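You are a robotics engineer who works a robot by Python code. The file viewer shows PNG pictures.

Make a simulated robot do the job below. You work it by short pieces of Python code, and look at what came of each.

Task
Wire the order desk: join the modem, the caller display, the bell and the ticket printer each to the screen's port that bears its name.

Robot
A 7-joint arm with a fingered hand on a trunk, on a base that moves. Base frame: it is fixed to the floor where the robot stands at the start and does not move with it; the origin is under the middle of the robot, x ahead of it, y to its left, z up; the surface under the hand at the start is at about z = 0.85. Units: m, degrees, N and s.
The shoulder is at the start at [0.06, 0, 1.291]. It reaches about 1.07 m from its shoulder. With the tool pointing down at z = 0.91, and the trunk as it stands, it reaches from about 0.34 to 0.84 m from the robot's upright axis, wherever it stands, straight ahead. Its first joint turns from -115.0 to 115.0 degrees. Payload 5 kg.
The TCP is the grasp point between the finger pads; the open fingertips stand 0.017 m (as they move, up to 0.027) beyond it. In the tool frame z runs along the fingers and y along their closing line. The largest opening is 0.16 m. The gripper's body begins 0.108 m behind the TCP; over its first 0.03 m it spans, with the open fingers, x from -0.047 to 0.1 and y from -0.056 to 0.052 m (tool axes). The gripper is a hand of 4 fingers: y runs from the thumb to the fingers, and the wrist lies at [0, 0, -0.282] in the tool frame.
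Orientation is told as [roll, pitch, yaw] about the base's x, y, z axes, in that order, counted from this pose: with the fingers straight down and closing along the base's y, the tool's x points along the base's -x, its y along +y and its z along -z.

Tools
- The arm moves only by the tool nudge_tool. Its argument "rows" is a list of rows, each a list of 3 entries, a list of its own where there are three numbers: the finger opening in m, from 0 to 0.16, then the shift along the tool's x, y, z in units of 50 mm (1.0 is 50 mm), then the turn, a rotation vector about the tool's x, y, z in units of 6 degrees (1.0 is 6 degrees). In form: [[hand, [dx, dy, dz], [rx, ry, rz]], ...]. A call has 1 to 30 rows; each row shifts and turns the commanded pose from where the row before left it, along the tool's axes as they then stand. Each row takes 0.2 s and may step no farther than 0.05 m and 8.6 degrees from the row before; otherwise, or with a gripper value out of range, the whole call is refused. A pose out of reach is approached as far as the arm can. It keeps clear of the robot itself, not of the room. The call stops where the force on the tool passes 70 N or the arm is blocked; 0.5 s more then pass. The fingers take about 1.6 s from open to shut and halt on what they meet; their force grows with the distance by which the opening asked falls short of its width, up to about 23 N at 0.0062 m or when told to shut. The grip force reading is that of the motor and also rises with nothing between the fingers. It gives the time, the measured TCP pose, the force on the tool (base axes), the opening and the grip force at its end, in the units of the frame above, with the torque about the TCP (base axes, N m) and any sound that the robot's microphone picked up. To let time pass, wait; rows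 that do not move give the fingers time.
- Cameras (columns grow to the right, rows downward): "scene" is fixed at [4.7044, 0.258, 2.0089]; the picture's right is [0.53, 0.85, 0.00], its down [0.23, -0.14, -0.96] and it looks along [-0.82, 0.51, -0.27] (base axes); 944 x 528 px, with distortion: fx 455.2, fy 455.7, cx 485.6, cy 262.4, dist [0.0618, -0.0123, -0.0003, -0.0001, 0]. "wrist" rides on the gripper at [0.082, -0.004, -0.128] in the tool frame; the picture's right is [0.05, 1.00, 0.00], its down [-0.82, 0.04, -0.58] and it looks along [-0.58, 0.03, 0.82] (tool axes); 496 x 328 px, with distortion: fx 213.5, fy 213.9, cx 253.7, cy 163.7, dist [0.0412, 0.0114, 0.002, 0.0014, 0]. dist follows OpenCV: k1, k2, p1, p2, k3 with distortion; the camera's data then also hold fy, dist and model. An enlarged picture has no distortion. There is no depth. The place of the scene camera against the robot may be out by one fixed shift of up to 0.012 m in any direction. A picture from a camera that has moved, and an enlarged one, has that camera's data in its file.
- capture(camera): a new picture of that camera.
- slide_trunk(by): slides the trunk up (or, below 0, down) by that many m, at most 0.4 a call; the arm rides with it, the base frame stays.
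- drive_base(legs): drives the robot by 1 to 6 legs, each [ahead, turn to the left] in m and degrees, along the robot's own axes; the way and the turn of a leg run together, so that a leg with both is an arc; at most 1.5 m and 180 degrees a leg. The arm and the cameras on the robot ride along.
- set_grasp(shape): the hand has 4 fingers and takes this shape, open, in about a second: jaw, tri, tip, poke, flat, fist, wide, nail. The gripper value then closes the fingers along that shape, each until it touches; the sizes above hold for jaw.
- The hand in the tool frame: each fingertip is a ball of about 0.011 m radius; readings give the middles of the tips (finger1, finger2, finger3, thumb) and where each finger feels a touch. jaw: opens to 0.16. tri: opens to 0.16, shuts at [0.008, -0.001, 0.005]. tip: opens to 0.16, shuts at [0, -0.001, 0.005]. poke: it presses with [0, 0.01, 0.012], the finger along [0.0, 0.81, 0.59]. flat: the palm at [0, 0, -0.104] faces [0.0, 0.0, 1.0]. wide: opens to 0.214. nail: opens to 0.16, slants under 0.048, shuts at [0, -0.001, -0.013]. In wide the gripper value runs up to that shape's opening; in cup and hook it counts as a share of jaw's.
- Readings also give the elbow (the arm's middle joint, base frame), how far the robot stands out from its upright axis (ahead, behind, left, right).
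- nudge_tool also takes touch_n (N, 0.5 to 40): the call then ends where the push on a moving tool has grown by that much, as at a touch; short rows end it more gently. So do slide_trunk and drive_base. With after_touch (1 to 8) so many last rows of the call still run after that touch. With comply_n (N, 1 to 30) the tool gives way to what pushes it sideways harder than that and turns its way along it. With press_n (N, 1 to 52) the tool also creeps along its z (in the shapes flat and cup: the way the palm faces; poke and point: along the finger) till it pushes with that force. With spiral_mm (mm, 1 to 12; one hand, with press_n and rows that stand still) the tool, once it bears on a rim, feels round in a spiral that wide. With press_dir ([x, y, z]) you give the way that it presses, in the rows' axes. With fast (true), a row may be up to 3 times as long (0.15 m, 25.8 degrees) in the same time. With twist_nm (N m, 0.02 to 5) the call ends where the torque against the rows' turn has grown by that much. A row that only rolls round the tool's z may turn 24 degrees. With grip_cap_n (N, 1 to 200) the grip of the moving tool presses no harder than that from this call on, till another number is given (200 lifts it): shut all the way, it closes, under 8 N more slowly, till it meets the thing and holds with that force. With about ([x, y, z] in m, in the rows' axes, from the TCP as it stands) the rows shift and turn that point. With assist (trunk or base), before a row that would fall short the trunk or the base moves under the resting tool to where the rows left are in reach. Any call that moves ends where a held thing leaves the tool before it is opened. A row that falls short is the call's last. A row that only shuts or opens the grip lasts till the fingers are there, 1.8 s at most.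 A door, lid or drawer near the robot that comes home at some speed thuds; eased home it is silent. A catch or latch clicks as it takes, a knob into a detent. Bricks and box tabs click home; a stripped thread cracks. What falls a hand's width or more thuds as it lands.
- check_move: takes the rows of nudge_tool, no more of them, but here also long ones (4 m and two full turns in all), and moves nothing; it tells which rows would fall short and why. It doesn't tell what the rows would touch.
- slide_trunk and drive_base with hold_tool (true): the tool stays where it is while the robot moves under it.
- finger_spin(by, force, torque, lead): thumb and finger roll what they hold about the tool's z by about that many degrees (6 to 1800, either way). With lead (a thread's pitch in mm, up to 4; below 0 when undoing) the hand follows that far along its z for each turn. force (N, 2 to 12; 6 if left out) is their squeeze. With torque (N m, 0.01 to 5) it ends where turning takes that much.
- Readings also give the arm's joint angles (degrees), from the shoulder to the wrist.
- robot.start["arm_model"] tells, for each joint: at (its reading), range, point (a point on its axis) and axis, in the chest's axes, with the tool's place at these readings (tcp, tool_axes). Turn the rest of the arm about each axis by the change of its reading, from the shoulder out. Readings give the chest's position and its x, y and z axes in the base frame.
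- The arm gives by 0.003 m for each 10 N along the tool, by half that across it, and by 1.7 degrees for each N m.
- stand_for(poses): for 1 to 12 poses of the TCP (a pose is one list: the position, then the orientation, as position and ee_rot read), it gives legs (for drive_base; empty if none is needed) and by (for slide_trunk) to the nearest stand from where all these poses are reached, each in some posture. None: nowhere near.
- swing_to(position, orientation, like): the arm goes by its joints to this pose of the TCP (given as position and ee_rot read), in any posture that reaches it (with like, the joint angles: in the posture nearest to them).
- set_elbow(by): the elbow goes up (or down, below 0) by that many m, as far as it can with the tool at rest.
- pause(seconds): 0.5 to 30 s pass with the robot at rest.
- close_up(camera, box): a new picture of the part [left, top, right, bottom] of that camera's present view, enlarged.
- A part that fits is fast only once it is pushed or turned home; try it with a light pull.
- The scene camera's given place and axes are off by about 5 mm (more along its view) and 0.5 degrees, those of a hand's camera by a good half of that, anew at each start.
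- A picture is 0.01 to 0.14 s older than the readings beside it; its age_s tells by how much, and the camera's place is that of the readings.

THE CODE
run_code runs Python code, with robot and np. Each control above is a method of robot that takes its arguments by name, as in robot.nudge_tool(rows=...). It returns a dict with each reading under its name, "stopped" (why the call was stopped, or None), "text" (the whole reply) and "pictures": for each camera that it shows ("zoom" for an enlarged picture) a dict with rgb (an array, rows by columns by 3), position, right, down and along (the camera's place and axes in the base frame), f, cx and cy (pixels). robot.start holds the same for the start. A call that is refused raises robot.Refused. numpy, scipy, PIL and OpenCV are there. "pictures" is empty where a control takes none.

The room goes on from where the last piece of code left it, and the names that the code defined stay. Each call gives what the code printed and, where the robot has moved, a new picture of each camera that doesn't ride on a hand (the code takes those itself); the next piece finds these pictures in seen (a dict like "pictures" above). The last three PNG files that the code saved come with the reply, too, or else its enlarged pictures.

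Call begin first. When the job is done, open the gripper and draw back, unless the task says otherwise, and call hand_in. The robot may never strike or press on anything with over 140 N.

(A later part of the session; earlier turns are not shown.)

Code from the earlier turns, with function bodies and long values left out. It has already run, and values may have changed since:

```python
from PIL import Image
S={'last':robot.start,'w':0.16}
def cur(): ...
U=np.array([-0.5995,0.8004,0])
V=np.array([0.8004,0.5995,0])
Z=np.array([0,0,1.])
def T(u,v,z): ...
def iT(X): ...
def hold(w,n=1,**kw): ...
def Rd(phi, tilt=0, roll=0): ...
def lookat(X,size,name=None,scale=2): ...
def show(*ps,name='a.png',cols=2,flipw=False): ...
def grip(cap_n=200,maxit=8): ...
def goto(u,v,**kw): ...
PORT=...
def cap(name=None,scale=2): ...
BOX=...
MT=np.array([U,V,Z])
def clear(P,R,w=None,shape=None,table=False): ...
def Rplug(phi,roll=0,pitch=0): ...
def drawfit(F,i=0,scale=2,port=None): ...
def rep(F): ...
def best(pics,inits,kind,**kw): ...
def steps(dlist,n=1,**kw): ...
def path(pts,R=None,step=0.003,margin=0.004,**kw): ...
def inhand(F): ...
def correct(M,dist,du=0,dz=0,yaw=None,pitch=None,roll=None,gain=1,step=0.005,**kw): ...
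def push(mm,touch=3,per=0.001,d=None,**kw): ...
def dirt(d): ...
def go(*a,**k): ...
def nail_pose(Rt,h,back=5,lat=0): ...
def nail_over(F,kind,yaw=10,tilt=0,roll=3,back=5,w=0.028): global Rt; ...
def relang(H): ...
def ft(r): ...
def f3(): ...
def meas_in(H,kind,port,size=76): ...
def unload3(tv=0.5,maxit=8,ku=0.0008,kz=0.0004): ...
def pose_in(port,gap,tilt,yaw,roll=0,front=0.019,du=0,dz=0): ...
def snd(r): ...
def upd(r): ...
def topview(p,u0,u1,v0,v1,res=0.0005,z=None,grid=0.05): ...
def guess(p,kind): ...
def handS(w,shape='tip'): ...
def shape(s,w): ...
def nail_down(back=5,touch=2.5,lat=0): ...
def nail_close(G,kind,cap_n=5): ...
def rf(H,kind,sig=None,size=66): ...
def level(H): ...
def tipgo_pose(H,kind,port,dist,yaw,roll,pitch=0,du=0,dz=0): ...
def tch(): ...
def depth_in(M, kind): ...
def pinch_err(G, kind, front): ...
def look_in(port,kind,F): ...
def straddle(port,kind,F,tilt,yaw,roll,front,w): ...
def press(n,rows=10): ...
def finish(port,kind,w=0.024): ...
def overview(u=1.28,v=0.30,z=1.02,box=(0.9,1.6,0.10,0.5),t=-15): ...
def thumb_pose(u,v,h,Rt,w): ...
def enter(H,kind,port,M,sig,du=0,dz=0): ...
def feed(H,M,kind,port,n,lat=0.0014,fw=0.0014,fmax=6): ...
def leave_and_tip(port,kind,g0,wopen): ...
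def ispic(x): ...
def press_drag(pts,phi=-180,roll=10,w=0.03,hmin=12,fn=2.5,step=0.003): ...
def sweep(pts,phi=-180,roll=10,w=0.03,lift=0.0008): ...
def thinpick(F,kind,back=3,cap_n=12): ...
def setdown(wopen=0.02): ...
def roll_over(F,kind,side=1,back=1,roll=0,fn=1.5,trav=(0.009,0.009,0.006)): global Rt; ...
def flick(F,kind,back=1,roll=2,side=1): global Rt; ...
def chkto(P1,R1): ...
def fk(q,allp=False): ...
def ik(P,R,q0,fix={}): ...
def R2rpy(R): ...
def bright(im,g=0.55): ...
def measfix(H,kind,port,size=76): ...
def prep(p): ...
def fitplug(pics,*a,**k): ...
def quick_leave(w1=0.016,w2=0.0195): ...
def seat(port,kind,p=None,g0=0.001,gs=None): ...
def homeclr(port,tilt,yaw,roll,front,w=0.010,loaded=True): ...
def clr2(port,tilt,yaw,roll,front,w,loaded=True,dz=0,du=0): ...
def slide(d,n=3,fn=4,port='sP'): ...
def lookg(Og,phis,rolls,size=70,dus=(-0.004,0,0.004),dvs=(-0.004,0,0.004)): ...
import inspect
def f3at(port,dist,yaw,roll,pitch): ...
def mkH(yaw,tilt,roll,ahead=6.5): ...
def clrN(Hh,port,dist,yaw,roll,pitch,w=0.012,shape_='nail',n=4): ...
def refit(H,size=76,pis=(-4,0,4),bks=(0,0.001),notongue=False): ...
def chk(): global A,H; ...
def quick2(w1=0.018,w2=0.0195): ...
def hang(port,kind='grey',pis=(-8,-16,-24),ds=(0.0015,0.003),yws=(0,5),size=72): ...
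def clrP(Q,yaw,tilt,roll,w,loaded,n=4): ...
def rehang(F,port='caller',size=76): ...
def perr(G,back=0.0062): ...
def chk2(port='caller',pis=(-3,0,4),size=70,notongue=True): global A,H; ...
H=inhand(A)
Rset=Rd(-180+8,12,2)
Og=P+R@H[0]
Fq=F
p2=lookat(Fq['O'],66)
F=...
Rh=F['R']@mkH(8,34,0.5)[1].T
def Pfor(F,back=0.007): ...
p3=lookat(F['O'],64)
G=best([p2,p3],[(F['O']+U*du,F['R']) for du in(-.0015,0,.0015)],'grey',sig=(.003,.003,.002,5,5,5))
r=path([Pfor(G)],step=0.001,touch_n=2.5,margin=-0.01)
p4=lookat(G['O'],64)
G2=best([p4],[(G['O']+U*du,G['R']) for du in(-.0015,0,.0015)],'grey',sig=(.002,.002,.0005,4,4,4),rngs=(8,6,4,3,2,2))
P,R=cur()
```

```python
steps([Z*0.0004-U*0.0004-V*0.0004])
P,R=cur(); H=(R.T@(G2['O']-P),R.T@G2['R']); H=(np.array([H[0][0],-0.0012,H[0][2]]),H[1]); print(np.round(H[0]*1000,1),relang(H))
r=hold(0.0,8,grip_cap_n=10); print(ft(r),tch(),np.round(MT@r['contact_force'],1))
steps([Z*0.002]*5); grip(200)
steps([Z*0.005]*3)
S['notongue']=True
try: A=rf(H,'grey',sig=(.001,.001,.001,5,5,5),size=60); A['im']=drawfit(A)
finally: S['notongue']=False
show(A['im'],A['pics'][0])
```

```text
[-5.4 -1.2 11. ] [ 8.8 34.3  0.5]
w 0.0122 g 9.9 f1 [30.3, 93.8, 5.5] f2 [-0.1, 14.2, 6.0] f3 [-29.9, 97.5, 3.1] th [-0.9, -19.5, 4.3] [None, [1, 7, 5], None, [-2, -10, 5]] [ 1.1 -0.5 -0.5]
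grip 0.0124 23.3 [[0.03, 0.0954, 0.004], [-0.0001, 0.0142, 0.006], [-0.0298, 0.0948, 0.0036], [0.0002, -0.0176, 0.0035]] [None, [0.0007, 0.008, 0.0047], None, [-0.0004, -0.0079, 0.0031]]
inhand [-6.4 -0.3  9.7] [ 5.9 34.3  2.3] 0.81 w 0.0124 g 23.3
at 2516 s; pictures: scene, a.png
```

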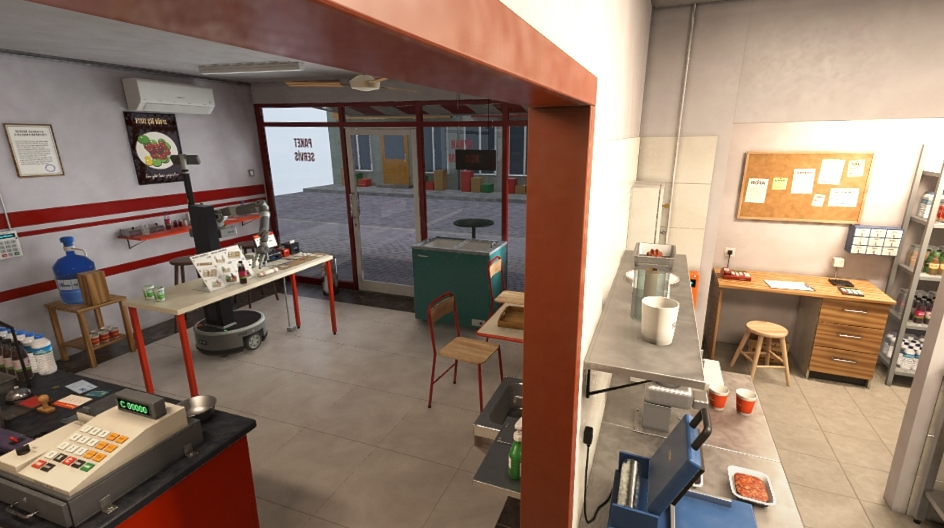

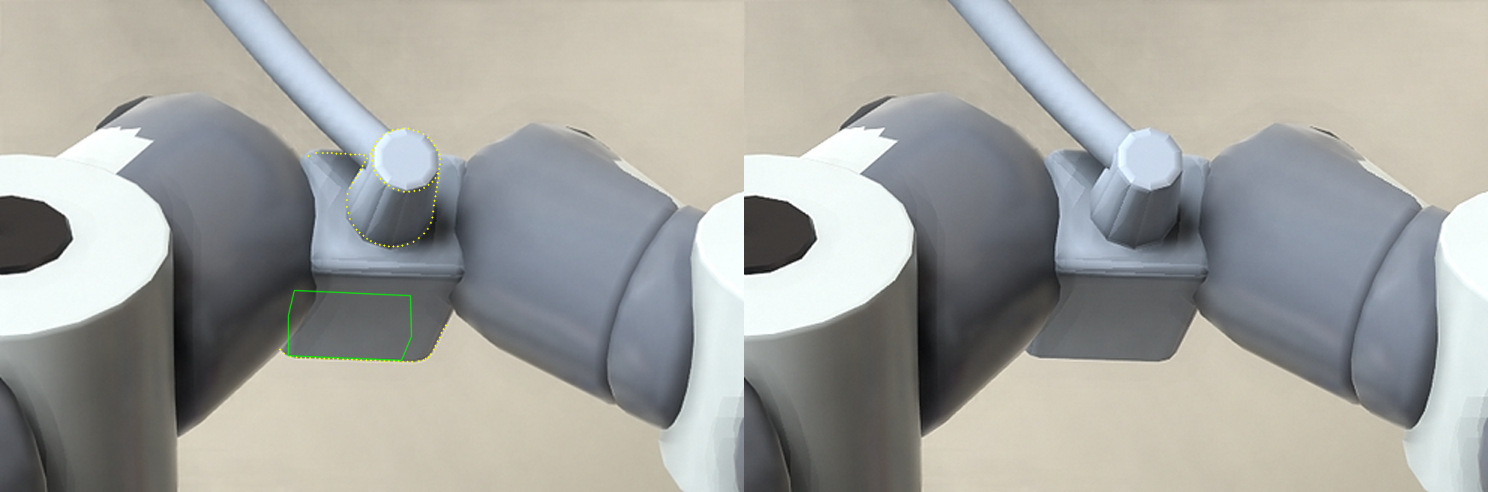

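```python
H=inhand(A)
for yw in(3,4,5): print(yw,clrN(H,'caller',-0.009,yw,0,-1,w=0.012,shape_='tip'),f3at('caller',-0.009,yw,0,-1)[0])
P,R=tipgo_pose(H,'grey','caller',0.03,4,0,-2,dz=0.004)
go(0.98,0.285,0.91,Rd(-170,25,2),margin=0.002,step=0.012,ang=5)
go(1.07,0.275,0.905,R,margin=0.002,step=0.012,ang=5)
go(1.095,0.228,0.90,margin=0.002,step=0.012)
go(*iT(P),R,margin=0.001,step=0.010,ang=4)
S['notongue']=True
try: A=rf(H,'grey',sig=(.0005,.001,.0005,4,4,4),size=60); A['im']=drawfit(A)
finally: S['notongue']=False
H=inhand(A)
P,R=tipgo_pose(H,'grey','caller',0.012,4,0,-2,dz=0.0005)
go(*iT(P),R,margin=-0.003,step=0.004,ang=2)
M=measfix(H,'grey','caller'); print(f3())
show(A['im'],M['im'])
```

```text
3 [(0.0, 'f3-modem'), (4.4, 'thumb-caller'), (9.2, 'f3-plug_modem'), (10.9, 'f2-caller')] [0.9544 0.1597 0.9124]
4 [(1.7, 'f3-modem'), (4.1, 'thumb-caller'), (9.4, 'f3-plug_modem'), (11.2, 'f2-caller')] [0.9548 0.1614 0.9124]
5 [(3.3, 'f3-modem'), (3.7, 'thumb-caller'), (9.7, 'f3-plug_modem'), (11.4, 'f2-caller')] [0.9552 0.163  0.9124]
go [0.9793 0.2853 0.9097] clr 0.0642 f1 wrap F [-0.7, -0.2, -0.4] J [64, 81, -58, 70, 20, 97, 20]  
go [1.0728 0.2753 0.9063] clr 0.0736 f1 wrap F [-0.7, -0.8, 0.5] J [62, 85, -54, 57, 6, 116, 24]  
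go [1.0936 0.2299 0.8994] clr 0.0371 thumb plug_sC F [0.8, 0.7, 0.7] J [55, 82, -54, 71, 12, 108, 24]  
go [1.0522 0.2085 0.8983] clr 0.0225 f3 plug_modem F [-0.4, 0.4, -0.1] J [55, 81, -55, 77, 12, 104, 22]  
inhand [-6.2 -0.4  9.5] [ 6.  34.4  2.8] 0.73 w 0.0124 g 23.2
go [1.0525 0.1907 0.8934] clr 0.0107 f3 plug_modem F [0.1, 0.0, 0.9] J [53, 81, -55, 81, 15, 100, 22]  
port [1.049  0.1475 0.8904] 0.90 | tip-port du,dv,dz mm [-0.08 10.77 -0.15] | plug [-176.    -2.1    0.3] 0.75 F [ 0.3  0.2 -0.2] w 0.0124
f3 uvz [0.9554 0.1816 0.9129] tool [-29.8  94.8   3.6] touch [None, [-0.0004, 0.0082, 0.004], None, [-0.0016, -0.0088, 0.0038]]
at 2524 s; pictures: scene, a.png
```

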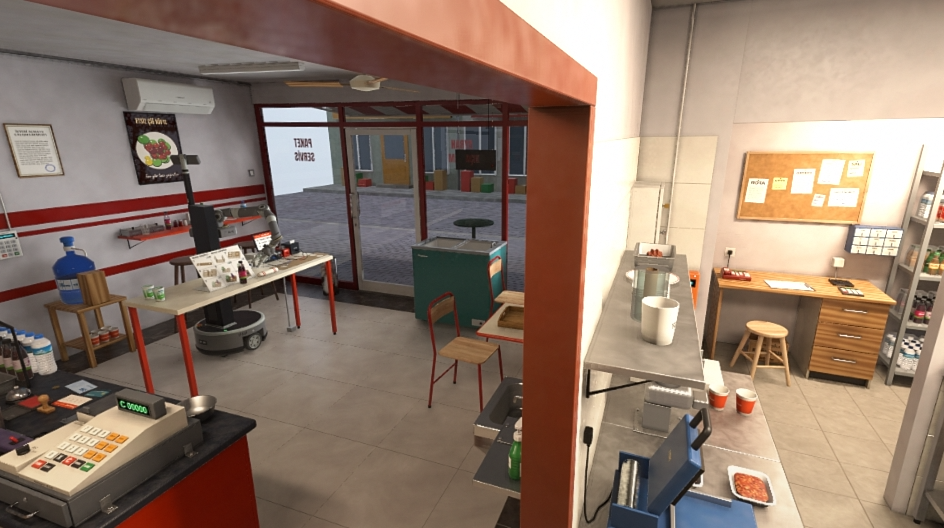

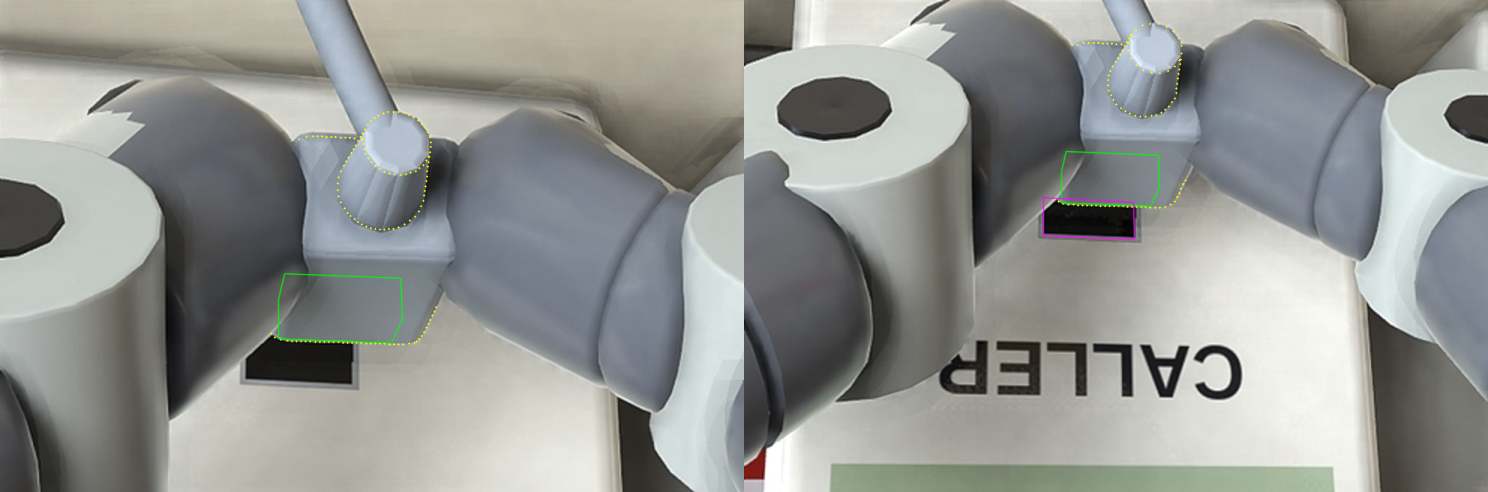

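```python
correct(M,0.0035,dz=0.0003,du=-0.0001,touch_n=3,step=0.002)
M=measfix(H,'grey','caller'); im0=M['im']
e=M['e']; steps([U*(-e[0])+Z*(0.0003-e[2])])
r=push(8,4)
M=measfix(H,'grey','caller'); print(f3()); show(im0,M['im'])
```

```text
port [1.0476 0.1475 0.8913] 0.85 | tip-port du,dv,dz mm [-0.07  3.49  0.01] | plug [-176.    -2.2    0.2] 0.76 F [ 0.1  0.2 -0.5] w 0.0124
push [ 1.4 -6.5  1.1] F [-1.  -1.3 -0.1] stopped in row 8: the force on the tool  | sound: []
port [1.0479 0.1475 0.8912] 0.87 | tip-port du,dv,dz mm [ 0.71 -1.67  0.6 ] | plug [-176.1   -2.1    0.2] 0.72 F [-0.9  0.2 -0.4] w 0.0124
f3 uvz [0.9549 0.1683 0.9145] tool [-29.8  94.8   3.6] touch [None, [0.0003, 0.0077, 0.0048], None, [0.0008, -0.0082, 0.0036]]
at 2529 s; pictures: scene, a.png
```

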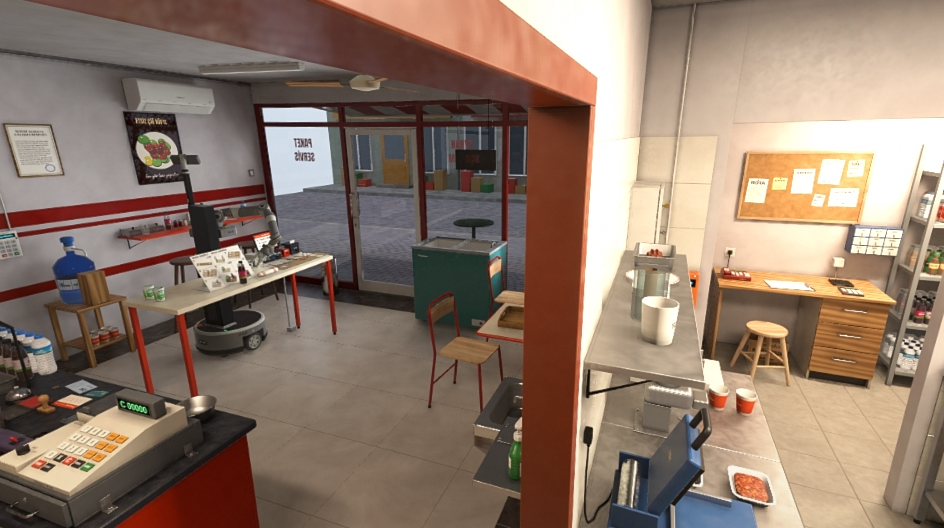

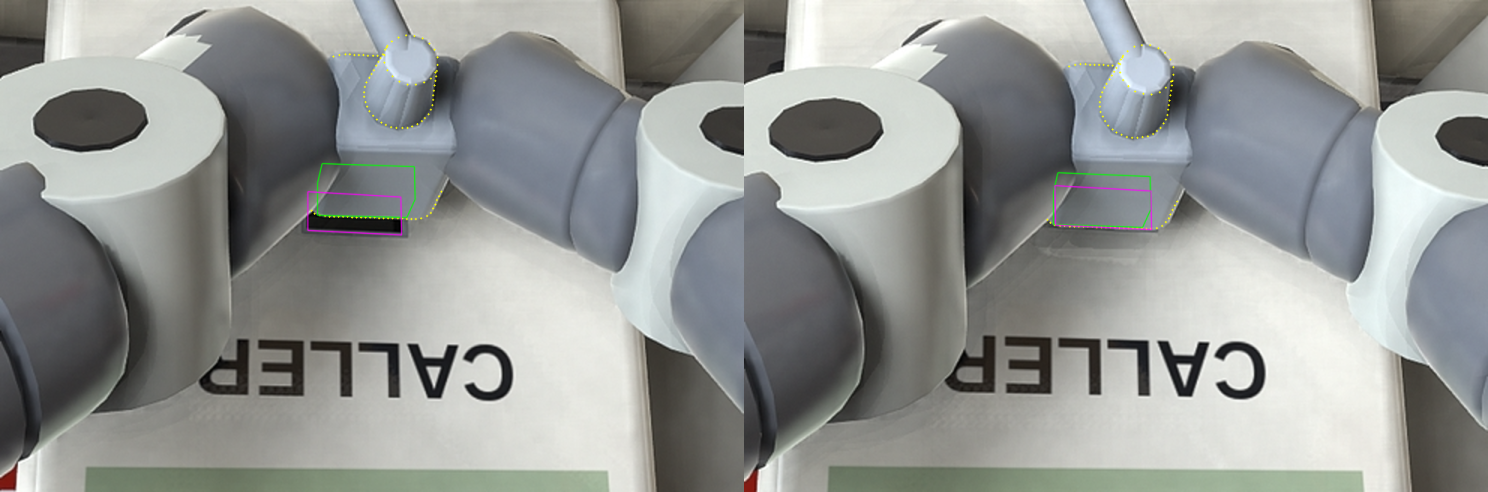

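```python
r=steps([-U*0.0003]*4+[np.zeros(3)]*4,press_n=8,press_dir=dirt(-V)); print(r['stopped'],np.round(MT@r['contact_force'],1),iT(cur()[0]),tch(),snd(r))
M=measfix(H,'grey','caller'); im0=M['im']
if M['e'][1]<-0.0023:
    r=press(12,8); M=measfix(H,'grey','caller')
print(f3()); show(im0,M['im'])
```

```text
None [0.8 6.3 0.3] [1.0508 0.1762 0.8948] [None, [1, 8, 5], None, [-1, -8, 4]] []
port [1.0483 0.1475 0.8908] 0.90 | tip-port du,dv,dz mm [ 0.18 -4.38  0.47] | plug [-176.    -1.8    0.1] 0.74 F [0.8 5.9 0.4] w 0.0126
press 12 None [ 1.2 11.2 -1. ] [1.0507 0.1749 0.8952] w 0.0127 [None, [0, 8, 5], None, [0, -9, 4]] []
port [1.0479 0.1475 0.8911] 0.87 | tip-port du,dv,dz mm [ 0.42 -5.13  1.06] | plug [-176.    -1.8    0.2] 0.58 F [ 0.3 11.8  0.1] w 0.0127
f3 uvz [0.9536 0.1658 0.9143] tool [-29.8  94.8   3.6] touch [None, [-0.0004, 0.0076, 0.0045], None, [0.0005, -0.0079, 0.0038]]
at 2534 s; pictures: scene, a.png
```

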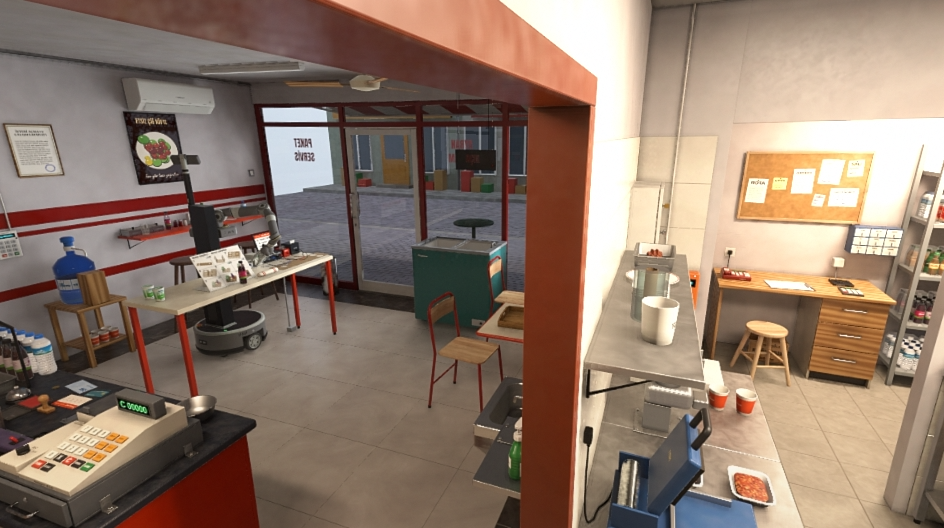

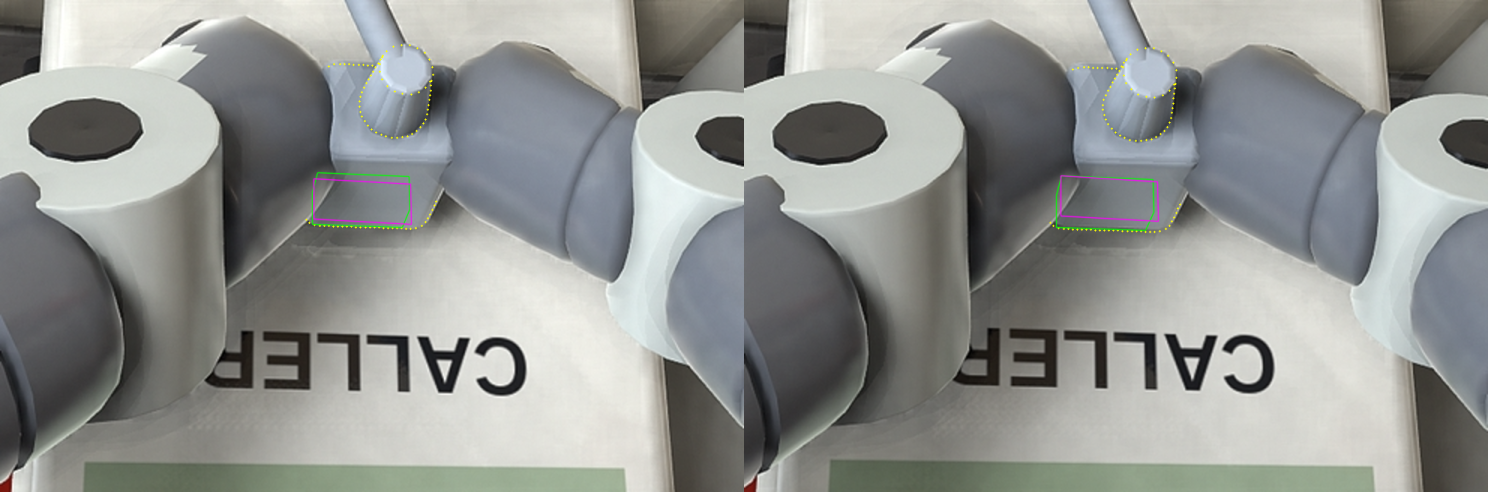

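```python
r=steps([-U*0.0002]*4+[np.zeros(3)]*6,press_n=17,press_dir=dirt(-V)); print(r['stopped'],np.round(MT@r['contact_force'],1),iT(cur()[0]),tch(),snd(r))
M=measfix(H,'grey','caller'); im0=M['im']
if not snd(r):
    r=press(19,8); M=measfix(H,'grey','caller')
print(f3()); show(im0,M['im'])
```

```text
!! ['heard: snap']
None [ 1.5 16.4 -0.4] [1.0512 0.171  0.8962] [None, [0, 8, 5], None, [-2, -9, 4]] ['heard: snap']
port [1.0484 0.1475 0.8916] 0.87 | tip-port du,dv,dz mm [-0.35 -9.3   0.96] | plug [-175.9   -1.6    0.3] 0.38 F [ 0.2 16.1 -0.7] w 0.0124
f3 uvz [0.9541 0.1618 0.9154] tool [-29.8  94.8   3.6] touch [None, [0.0003, 0.0079, 0.0055], None, [-0.0018, -0.0082, 0.0035]]
at 2537 s; pictures: scene, a.png
```

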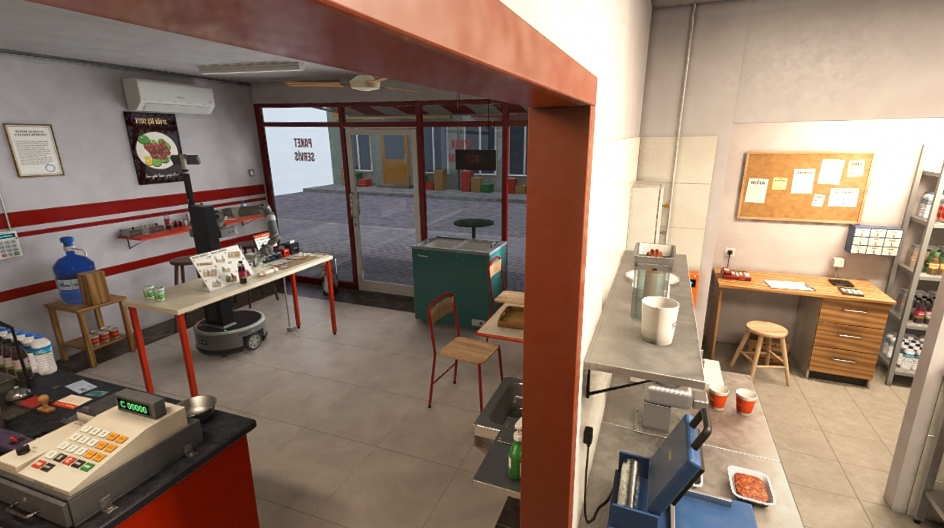

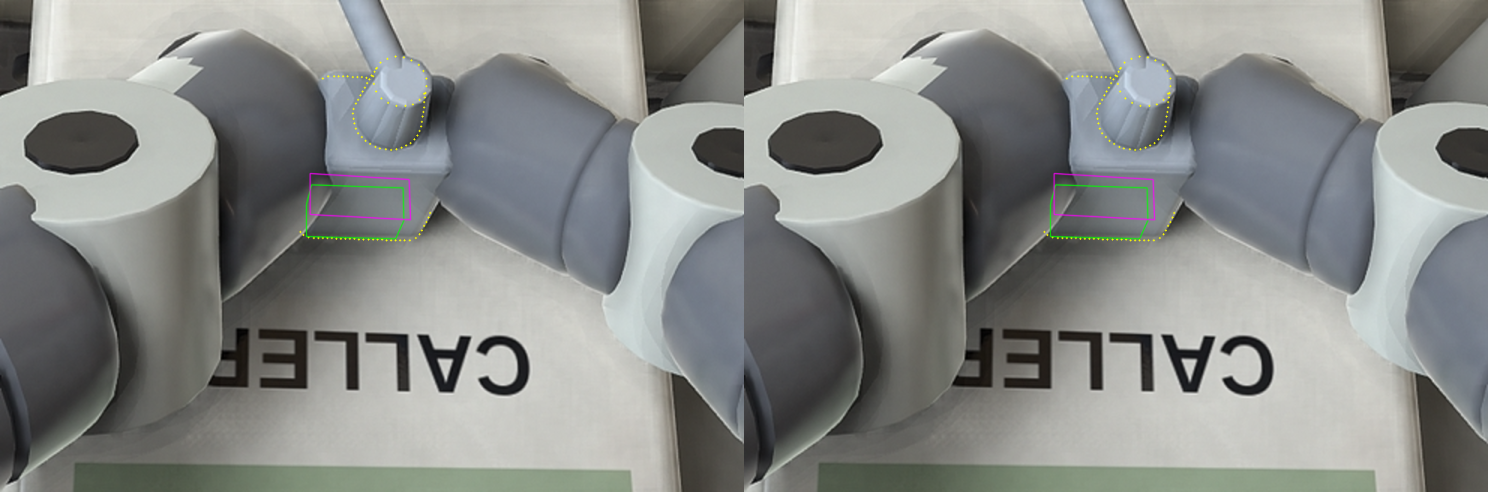

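```python
F=finish('caller','grey',w=0.024); im0=F['im']
go(1.04,0.26,0.97,Rd(-180,0),w=0.05)
b=overview(1.0,0.33,1.02,(0.75,1.25,0.13,0.52))
show(im0,b)
```

```text
unload [1.0494 0.1714 0.895 ] [2.2 1.3 0.2]
unload [1.0493 0.1717 0.8949] [ 1.9 -3.1  1.1]
pull moved mm 0.3
unload [1.0494 0.1715 0.8949] [ 1.3 -1.1  0.5]
unload [1.0494 0.1715 0.8949] [ 1.2 -0.7  0.8]
[None, None, None, None]
[None, None, None, None] [-0.7, 0.8, 0.3]
go [1.0484 0.2103 0.9464] clr 0.0137 thumb caller F [-0.2, -0.3, -0.5] J [46, 67, -62, 106, 42, 77, 21]  
go [1.0505 0.2064 0.9283] clr 0.0177 f3 modem F [0.4, -0.6, 0.4] J [40, 63, -61, 121, 69, 59, 10]  
[np.float32(0.84), np.float32(0.84), np.float32(0.83), np.float32(0.83), np.float32(0.72), np.float32(0.71), np.float32(0.71), np.float32(0.43), np.float32(0.43), np.float32(0.42), np.float32(0.42), np.float32(0.38)]
caller gap body-face mm 1.20 ray shift -1.9 [-177.5    0.7   -0. ] 0.84 0.94 port [1.0482 0.1475 0.8906]
go [1.0392 0.262  0.9718] clr 0.0253 f3 modem F [1.0, -0.7, 0.0] J [46, 64, -64, 106, 50, 70, 20]  
go [1.0001 0.329  1.0193] clr 0.082 f3 sign5 F [-1.2, -0.1, -0.4] J [49, 59, -66, 107, 62, 62, 13]
at 2558 s; pictures: scene, t.png, a.png
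```

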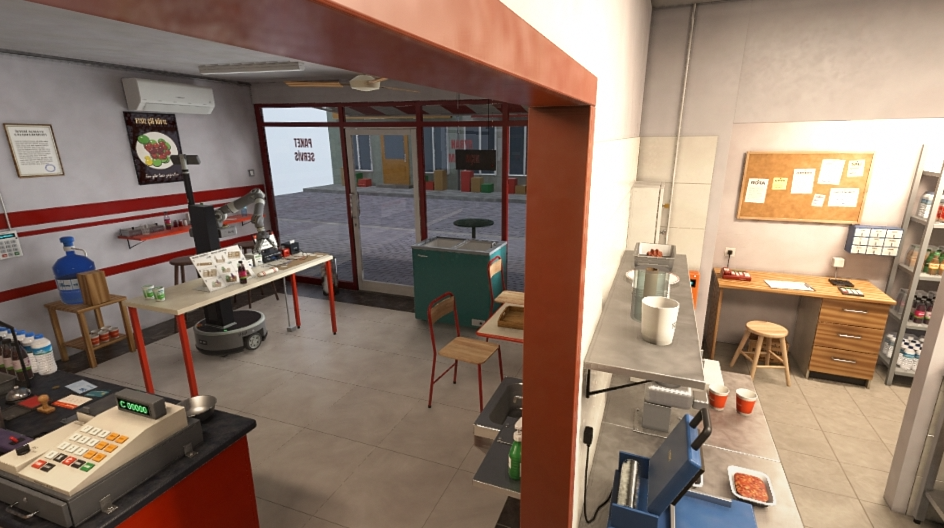

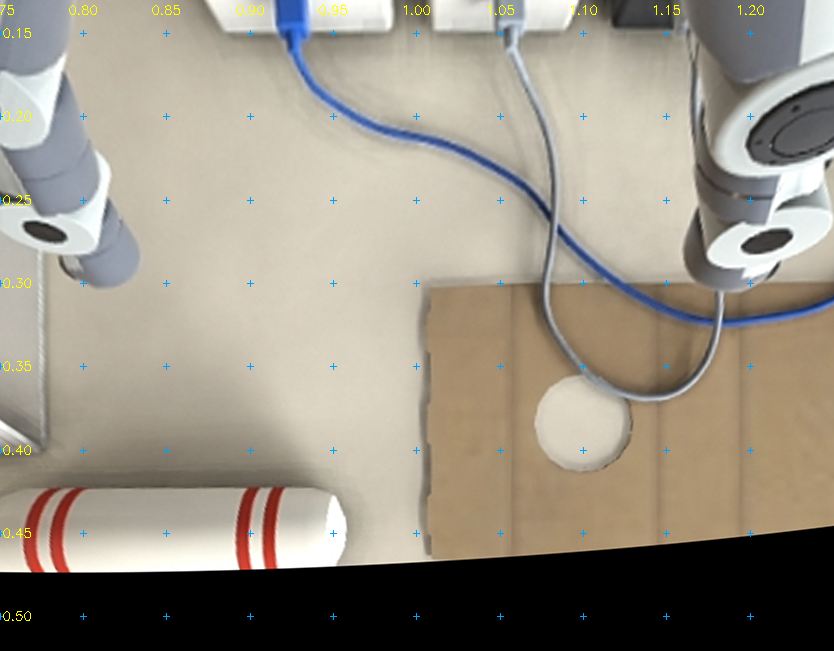

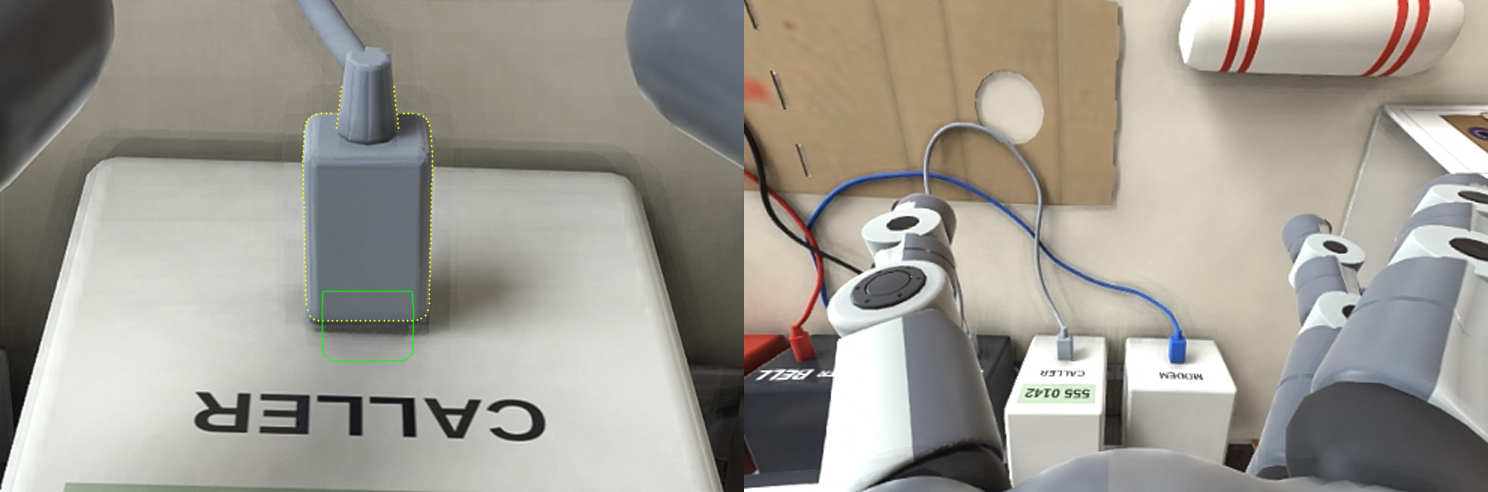

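```python
go(0.95,0.36,1.03,Rd(-180,0),w=0.05)
goto(0.86,-0.268,hold_tool=True)
shape('jaw',0.075)
go(0.90,0.42,1.03,Rd(-270,0),margin=0.004,ang=7)
go(0.86,0.446,0.985,margin=0.004); upd(robot.pause(seconds=0.5)); b=cap()
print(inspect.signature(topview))
Image.fromarray(topview(b,0.72,1.0,0.36,0.54,z=0.8755,res=0.0004)).save('t.png'); show(b,cols=1)
```

```text
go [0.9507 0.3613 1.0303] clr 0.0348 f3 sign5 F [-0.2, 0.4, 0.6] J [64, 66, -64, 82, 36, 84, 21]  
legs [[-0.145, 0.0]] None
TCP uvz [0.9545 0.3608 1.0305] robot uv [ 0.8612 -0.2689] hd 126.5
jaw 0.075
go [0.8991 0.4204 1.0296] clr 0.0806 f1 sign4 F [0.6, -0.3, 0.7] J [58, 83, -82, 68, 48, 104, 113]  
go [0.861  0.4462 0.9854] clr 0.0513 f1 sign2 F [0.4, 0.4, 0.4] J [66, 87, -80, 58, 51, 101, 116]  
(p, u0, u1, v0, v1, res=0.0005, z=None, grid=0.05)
at 2570 s; pictures: scene, t.png, a.png
```

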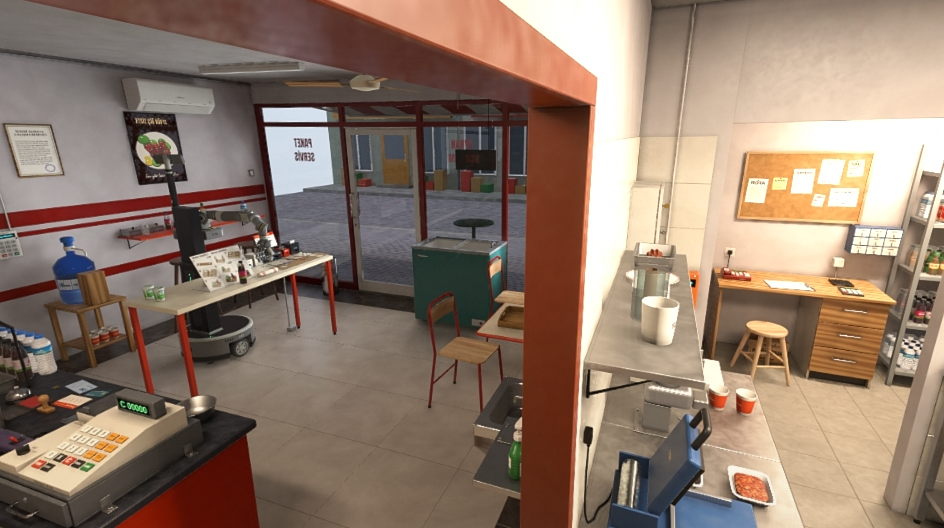

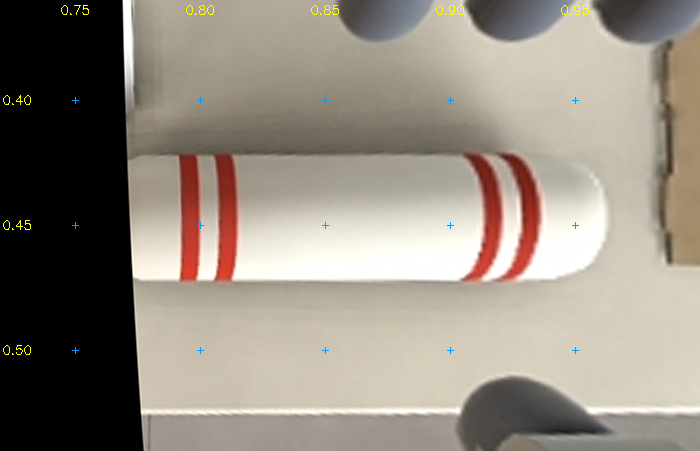

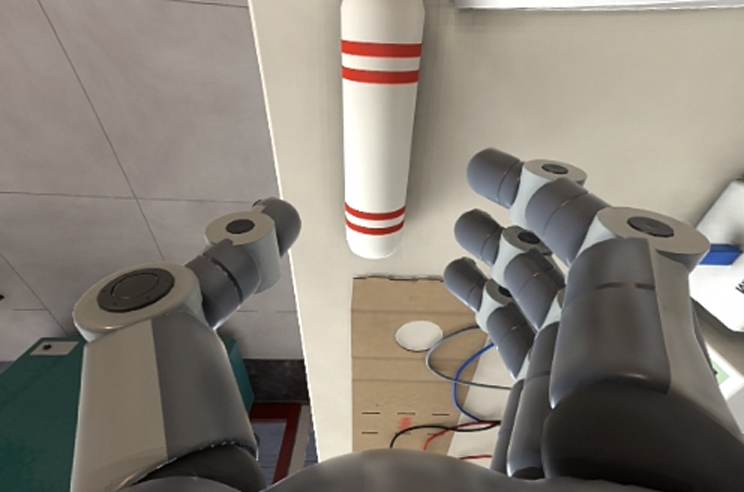

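```python
wb=BOX.pop('wrap')
Rw=Rd(-270,0)
for w_ in(0.05,0.065,0.075): print(w_,[(round(float(c[0])*1000,1),c[1],c[2]) for c in clear(T(0.947,0.258,0.876),Rw,w_,'jaw',table=True)[:3]])
go(0.859,0.447,0.92,Rw,w=0.075,margin=0.004)
r=path([T(0.859,0.447,0.876)],step=0.004,touch_n=3,margin=0.001); print(r['stopped'],iT(cur()[0]),tch())
f0=upd(robot.pause(seconds=0.5))['mean force']
grip(7)
steps([Z*0.003]*5); r=upd(robot.pause(seconds=0.6)); print(f0,r['mean force'],r['width'],tch())
show(cap(),cols=1)
```

```text
0.05 [(9.0, 'f1', 'table'), (9.0, 'f2', 'table'), (9.0, 'f3', 'table')]
0.065 [(9.0, 'f1', 'table'), (9.0, 'f2', 'table'), (9.0, 'f3', 'table')]
0.075 [(9.0, 'f1', 'table'), (9.0, 'f2', 'table'), (9.0, 'f3', 'table')]
go [0.8595 0.4467 0.9202] clr 0.0364 f1 sign1 F [0.1, 0.2, -0.3] J [66, 93, -80, 57, 58, 95, 118]  
None [0.8593 0.4471 0.8745] [None, None, None, None]
grip 0.0455 7.5 [[0.0303, 0.0326, 0.0073], [0.0004, 0.0331, 0.0064], [-0.0299, 0.0332, 0.0057], [0.0003, -0.036, 0.0044]] [[0.0296, 0.0255, 0.004], [-0.0004, 0.0251, 0.0029], [-0.0295, 0.0248, 0.0036], [0.0001, -0.0261, 0.0043]]
[-0.14, 0.14, -0.06] [0.1, 0.38, -1.54] 0.0455 [[30, 25, 4], [0, 25, 3], [-30, 25, 3], [0, -26, 5]]
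at 2581 s; pictures: scene, a.png
```

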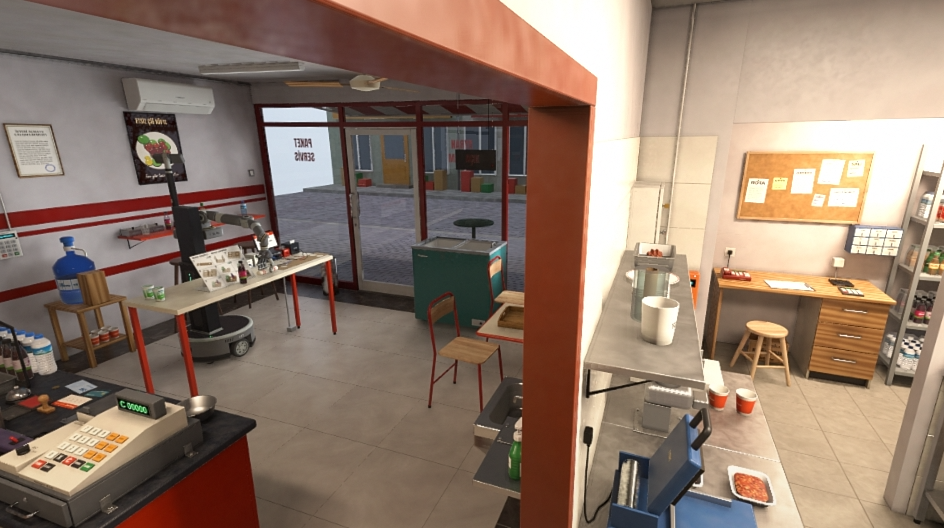

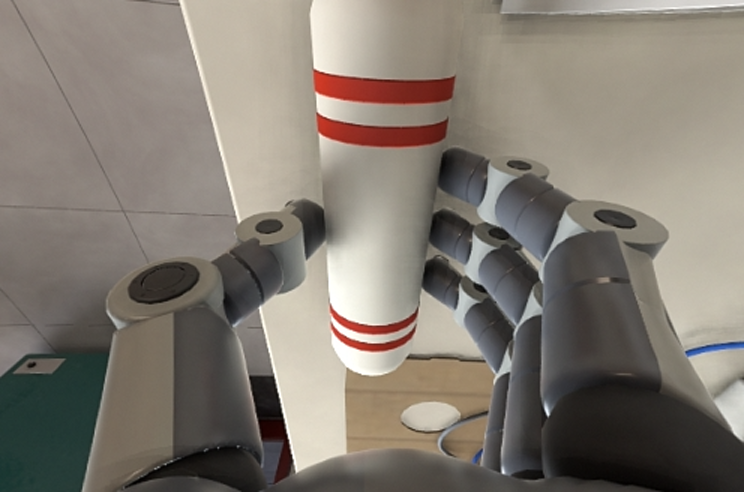

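```python
go(0.859,0.447,0.905,margin=0.003,step=0.008)
go(0.947,0.44,0.905,margin=0.003,step=0.012)
go(0.947,0.258,0.905,margin=0.003,step=0.012)
go(0.947,0.258,0.887,margin=0.003,step=0.006)
r=upd(robot.pause(seconds=0.6)); print(r['mean force'],r['width'],tch())
show(cap(),cols=1)
```

```text
go [0.8607 0.4459 0.9047] clr 0.0407 f1 sign1 F [-0.6, 0.2, -1.6] J [66, 94, -80, 56, 60, 94, 119]  
go [0.945  0.4404 0.903 ] clr 0.0512 f1 sign1 F [-0.1, -0.6, -2.2] J [58, 95, -81, 59, 62, 95, 124]  
go [0.9463 0.2566 0.9073] clr 0.0447 f2 plug_modem F [0.0, -0.4, -1.0] J [35, 90, -75, 105, 68, 90, 103]  
go [0.9476 0.2591 0.8863] clr 0.0385 f2 plug_modem F [0.8, -0.4, -3.1] J [35, 92, -74, 103, 70, 89, 104]  
[0.28, 0.16, -1.6] 0.0455 [[30, 24, 4], [0, 25, 2], [-30, 26, 2], [0, -26, 4]]
at 2589 s; pictures: scene, a.png
```

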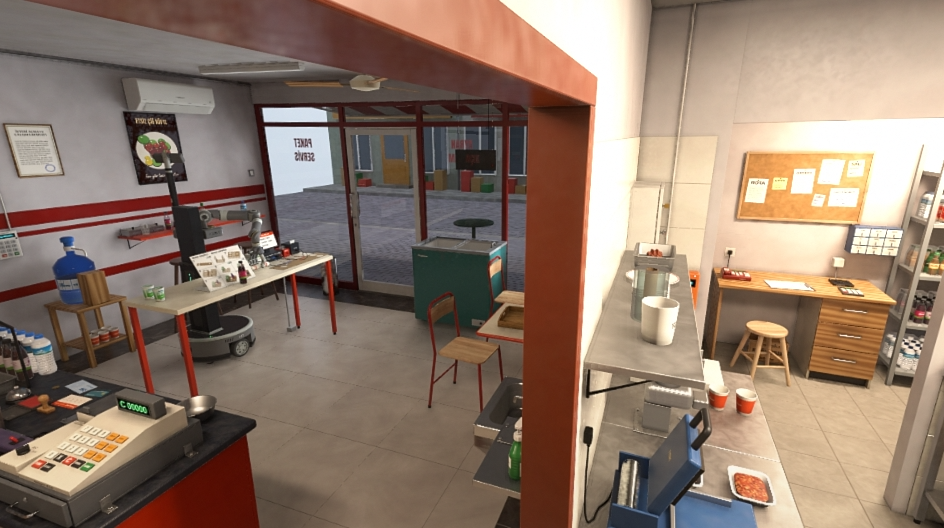

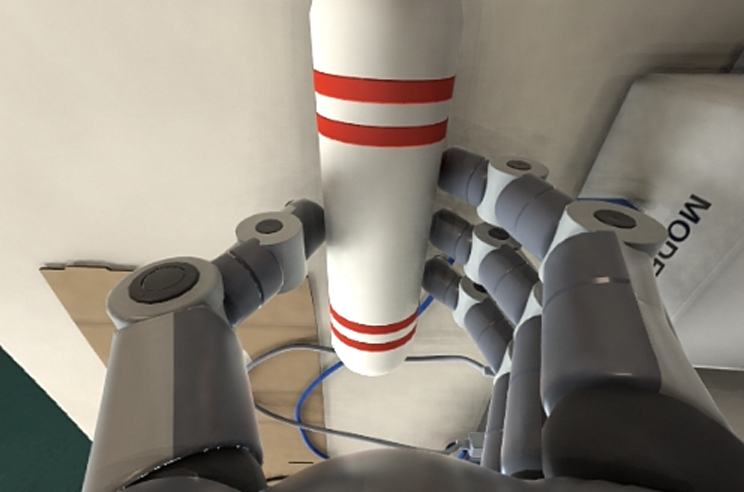

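```python
r=path([T(0.947,0.258,0.870)],step=0.001,touch_n=2.5,margin=0.0); print((r['stopped'] or '')[:30],iT(cur()[0]))
r=upd(robot.pause(seconds=0.6)); print(r['mean force'])
if r['mean force'][2]<-0.8:
    steps([-Z*0.0004]); r=upd(robot.pause(seconds=0.6)); print(r['mean force'])
hold(0.052,4); hold(0.062,5); print(tch())
steps([Z*0.004]*10); print(tch(),S['last']['contact_force'])
go(0.947,0.262,0.985,margin=0.003); upd(robot.pause(seconds=1.0)); b=cap()
Image.fromarray(topview(b,0.82,1.15,0.14,0.36,z=0.8755,res=0.0004)).save('t.png'); show(b,cols=1)
```

```text
stopped in row 16: the force o [0.9484 0.2584 0.8743]
[-0.23, 0.12, -1.31]
[0.56, -0.43, 0.0]
[None, None, None, None]
[None, None, None, None] [-0.7, 0.0, -0.2]
go [0.9479 0.2612 0.9828] clr 0.036 f2 plug_modem F [-0.3, 0.0, -0.3] J [34, 81, -80, 106, 57, 93, 103]
at 2602 s; pictures: scene, t.png, a.png
```

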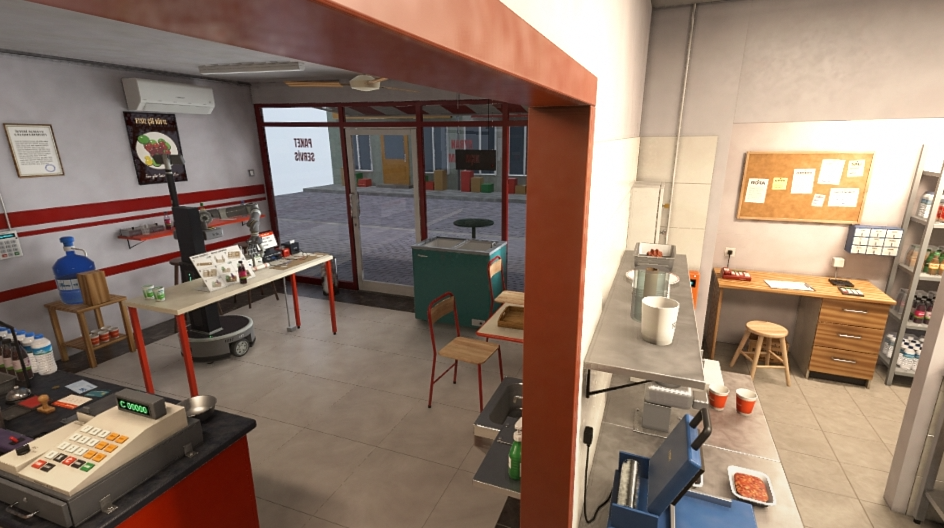

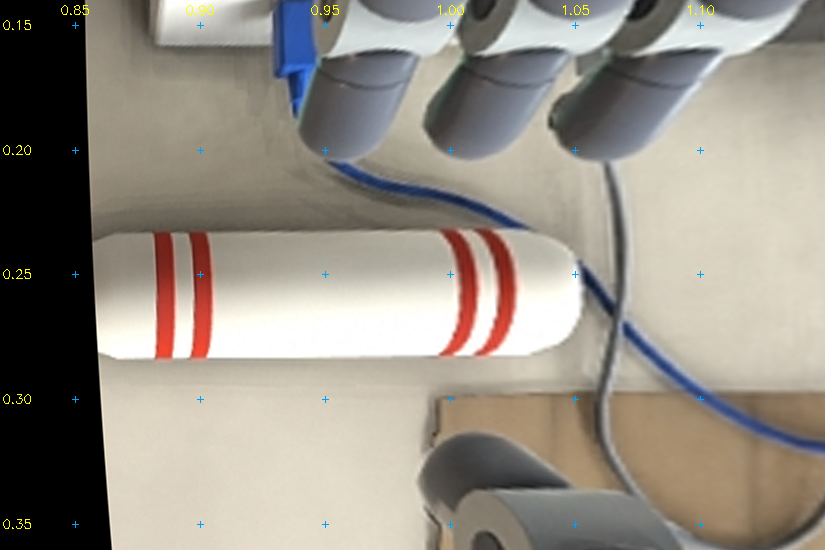

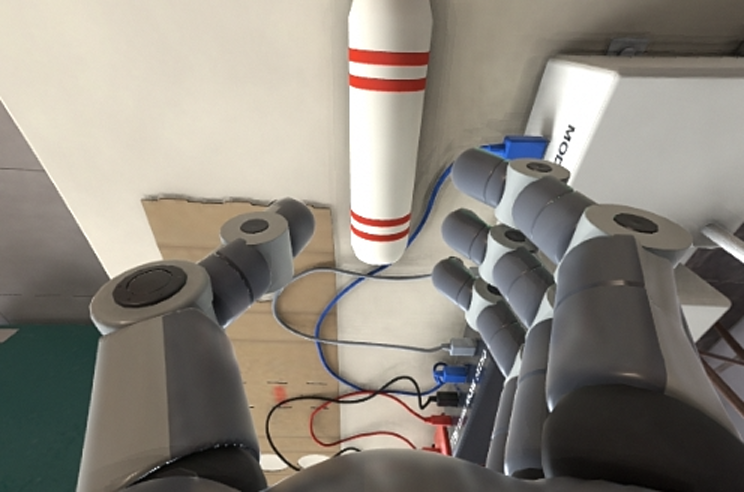

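```python
BOX['wrap']=[0.845,1.05,0.232,0.283,0.85,0.902]
go(0.96,0.28,1.0,Rd(-180,0),w=0.075,margin=0.004,ang=7)
ims=[]
for port,kind in(('modem','blue'),('caller','grey')):
    u=PORT[port][0]
    go(u,0.21,0.955,Rd(-180,-18),margin=0.004,ang=6); upd(robot.pause(seconds=0.5))
    F=seat(port,kind); ims+= [F['im'],F['pics'][0]]; print(iT(F['pics'][0]['position']))
show(*ims)
```

```text
go [0.9591 0.2795 1.0019] clr 0.061 f3 caller F [-0.6, 0.4, 0.0] J [39, 65, -67, 103, 47, 75, 27]  
go [0.9335 0.2085 0.9555] clr 0.0262 f3 modem F [-0.2, -0.5, 0.3] J [31, 63, -64, 130, 91, 56, -3]  
[np.float32(0.99), np.float32(0.99), np.float32(0.99), np.float32(0.99), np.float32(0.99), np.float32(0.98), np.float32(0.97), np.float32(0.9), np.float32(0.9), np.float32(0.9), np.float32(0.61), np.float32(0.56)]
modem gap body-face mm 1.27 ray shift -2.2 [-177.8   -0.3   -0.2] 0.99 0.98 port [0.9327 0.1488 0.8928]
[0.9371 0.2486 1.1031]
go [1.0486 0.2091 0.9537] clr 0.0199 f3 caller F [0.3, 0.5, 0.7] J [17, 63, -63, 127, 88, 49, 19]  
[np.float32(0.86), np.float32(0.86), np.float32(0.86), np.float32(0.86), np.float32(0.85), np.float32(0.78), np.float32(0.78), np.float32(0.78), np.float32(0.78), np.float32(0.78), np.float32(0.77), np.float32(0.41)]
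caller gap body-face mm 1.97 ray shift -4.5 [-177.6    8.9    0.6] 0.86 0.96 port [1.0481 0.1475 0.8908]
[1.0512 0.2473 1.1028]
at 2608 s; pictures: scene, a.png
```

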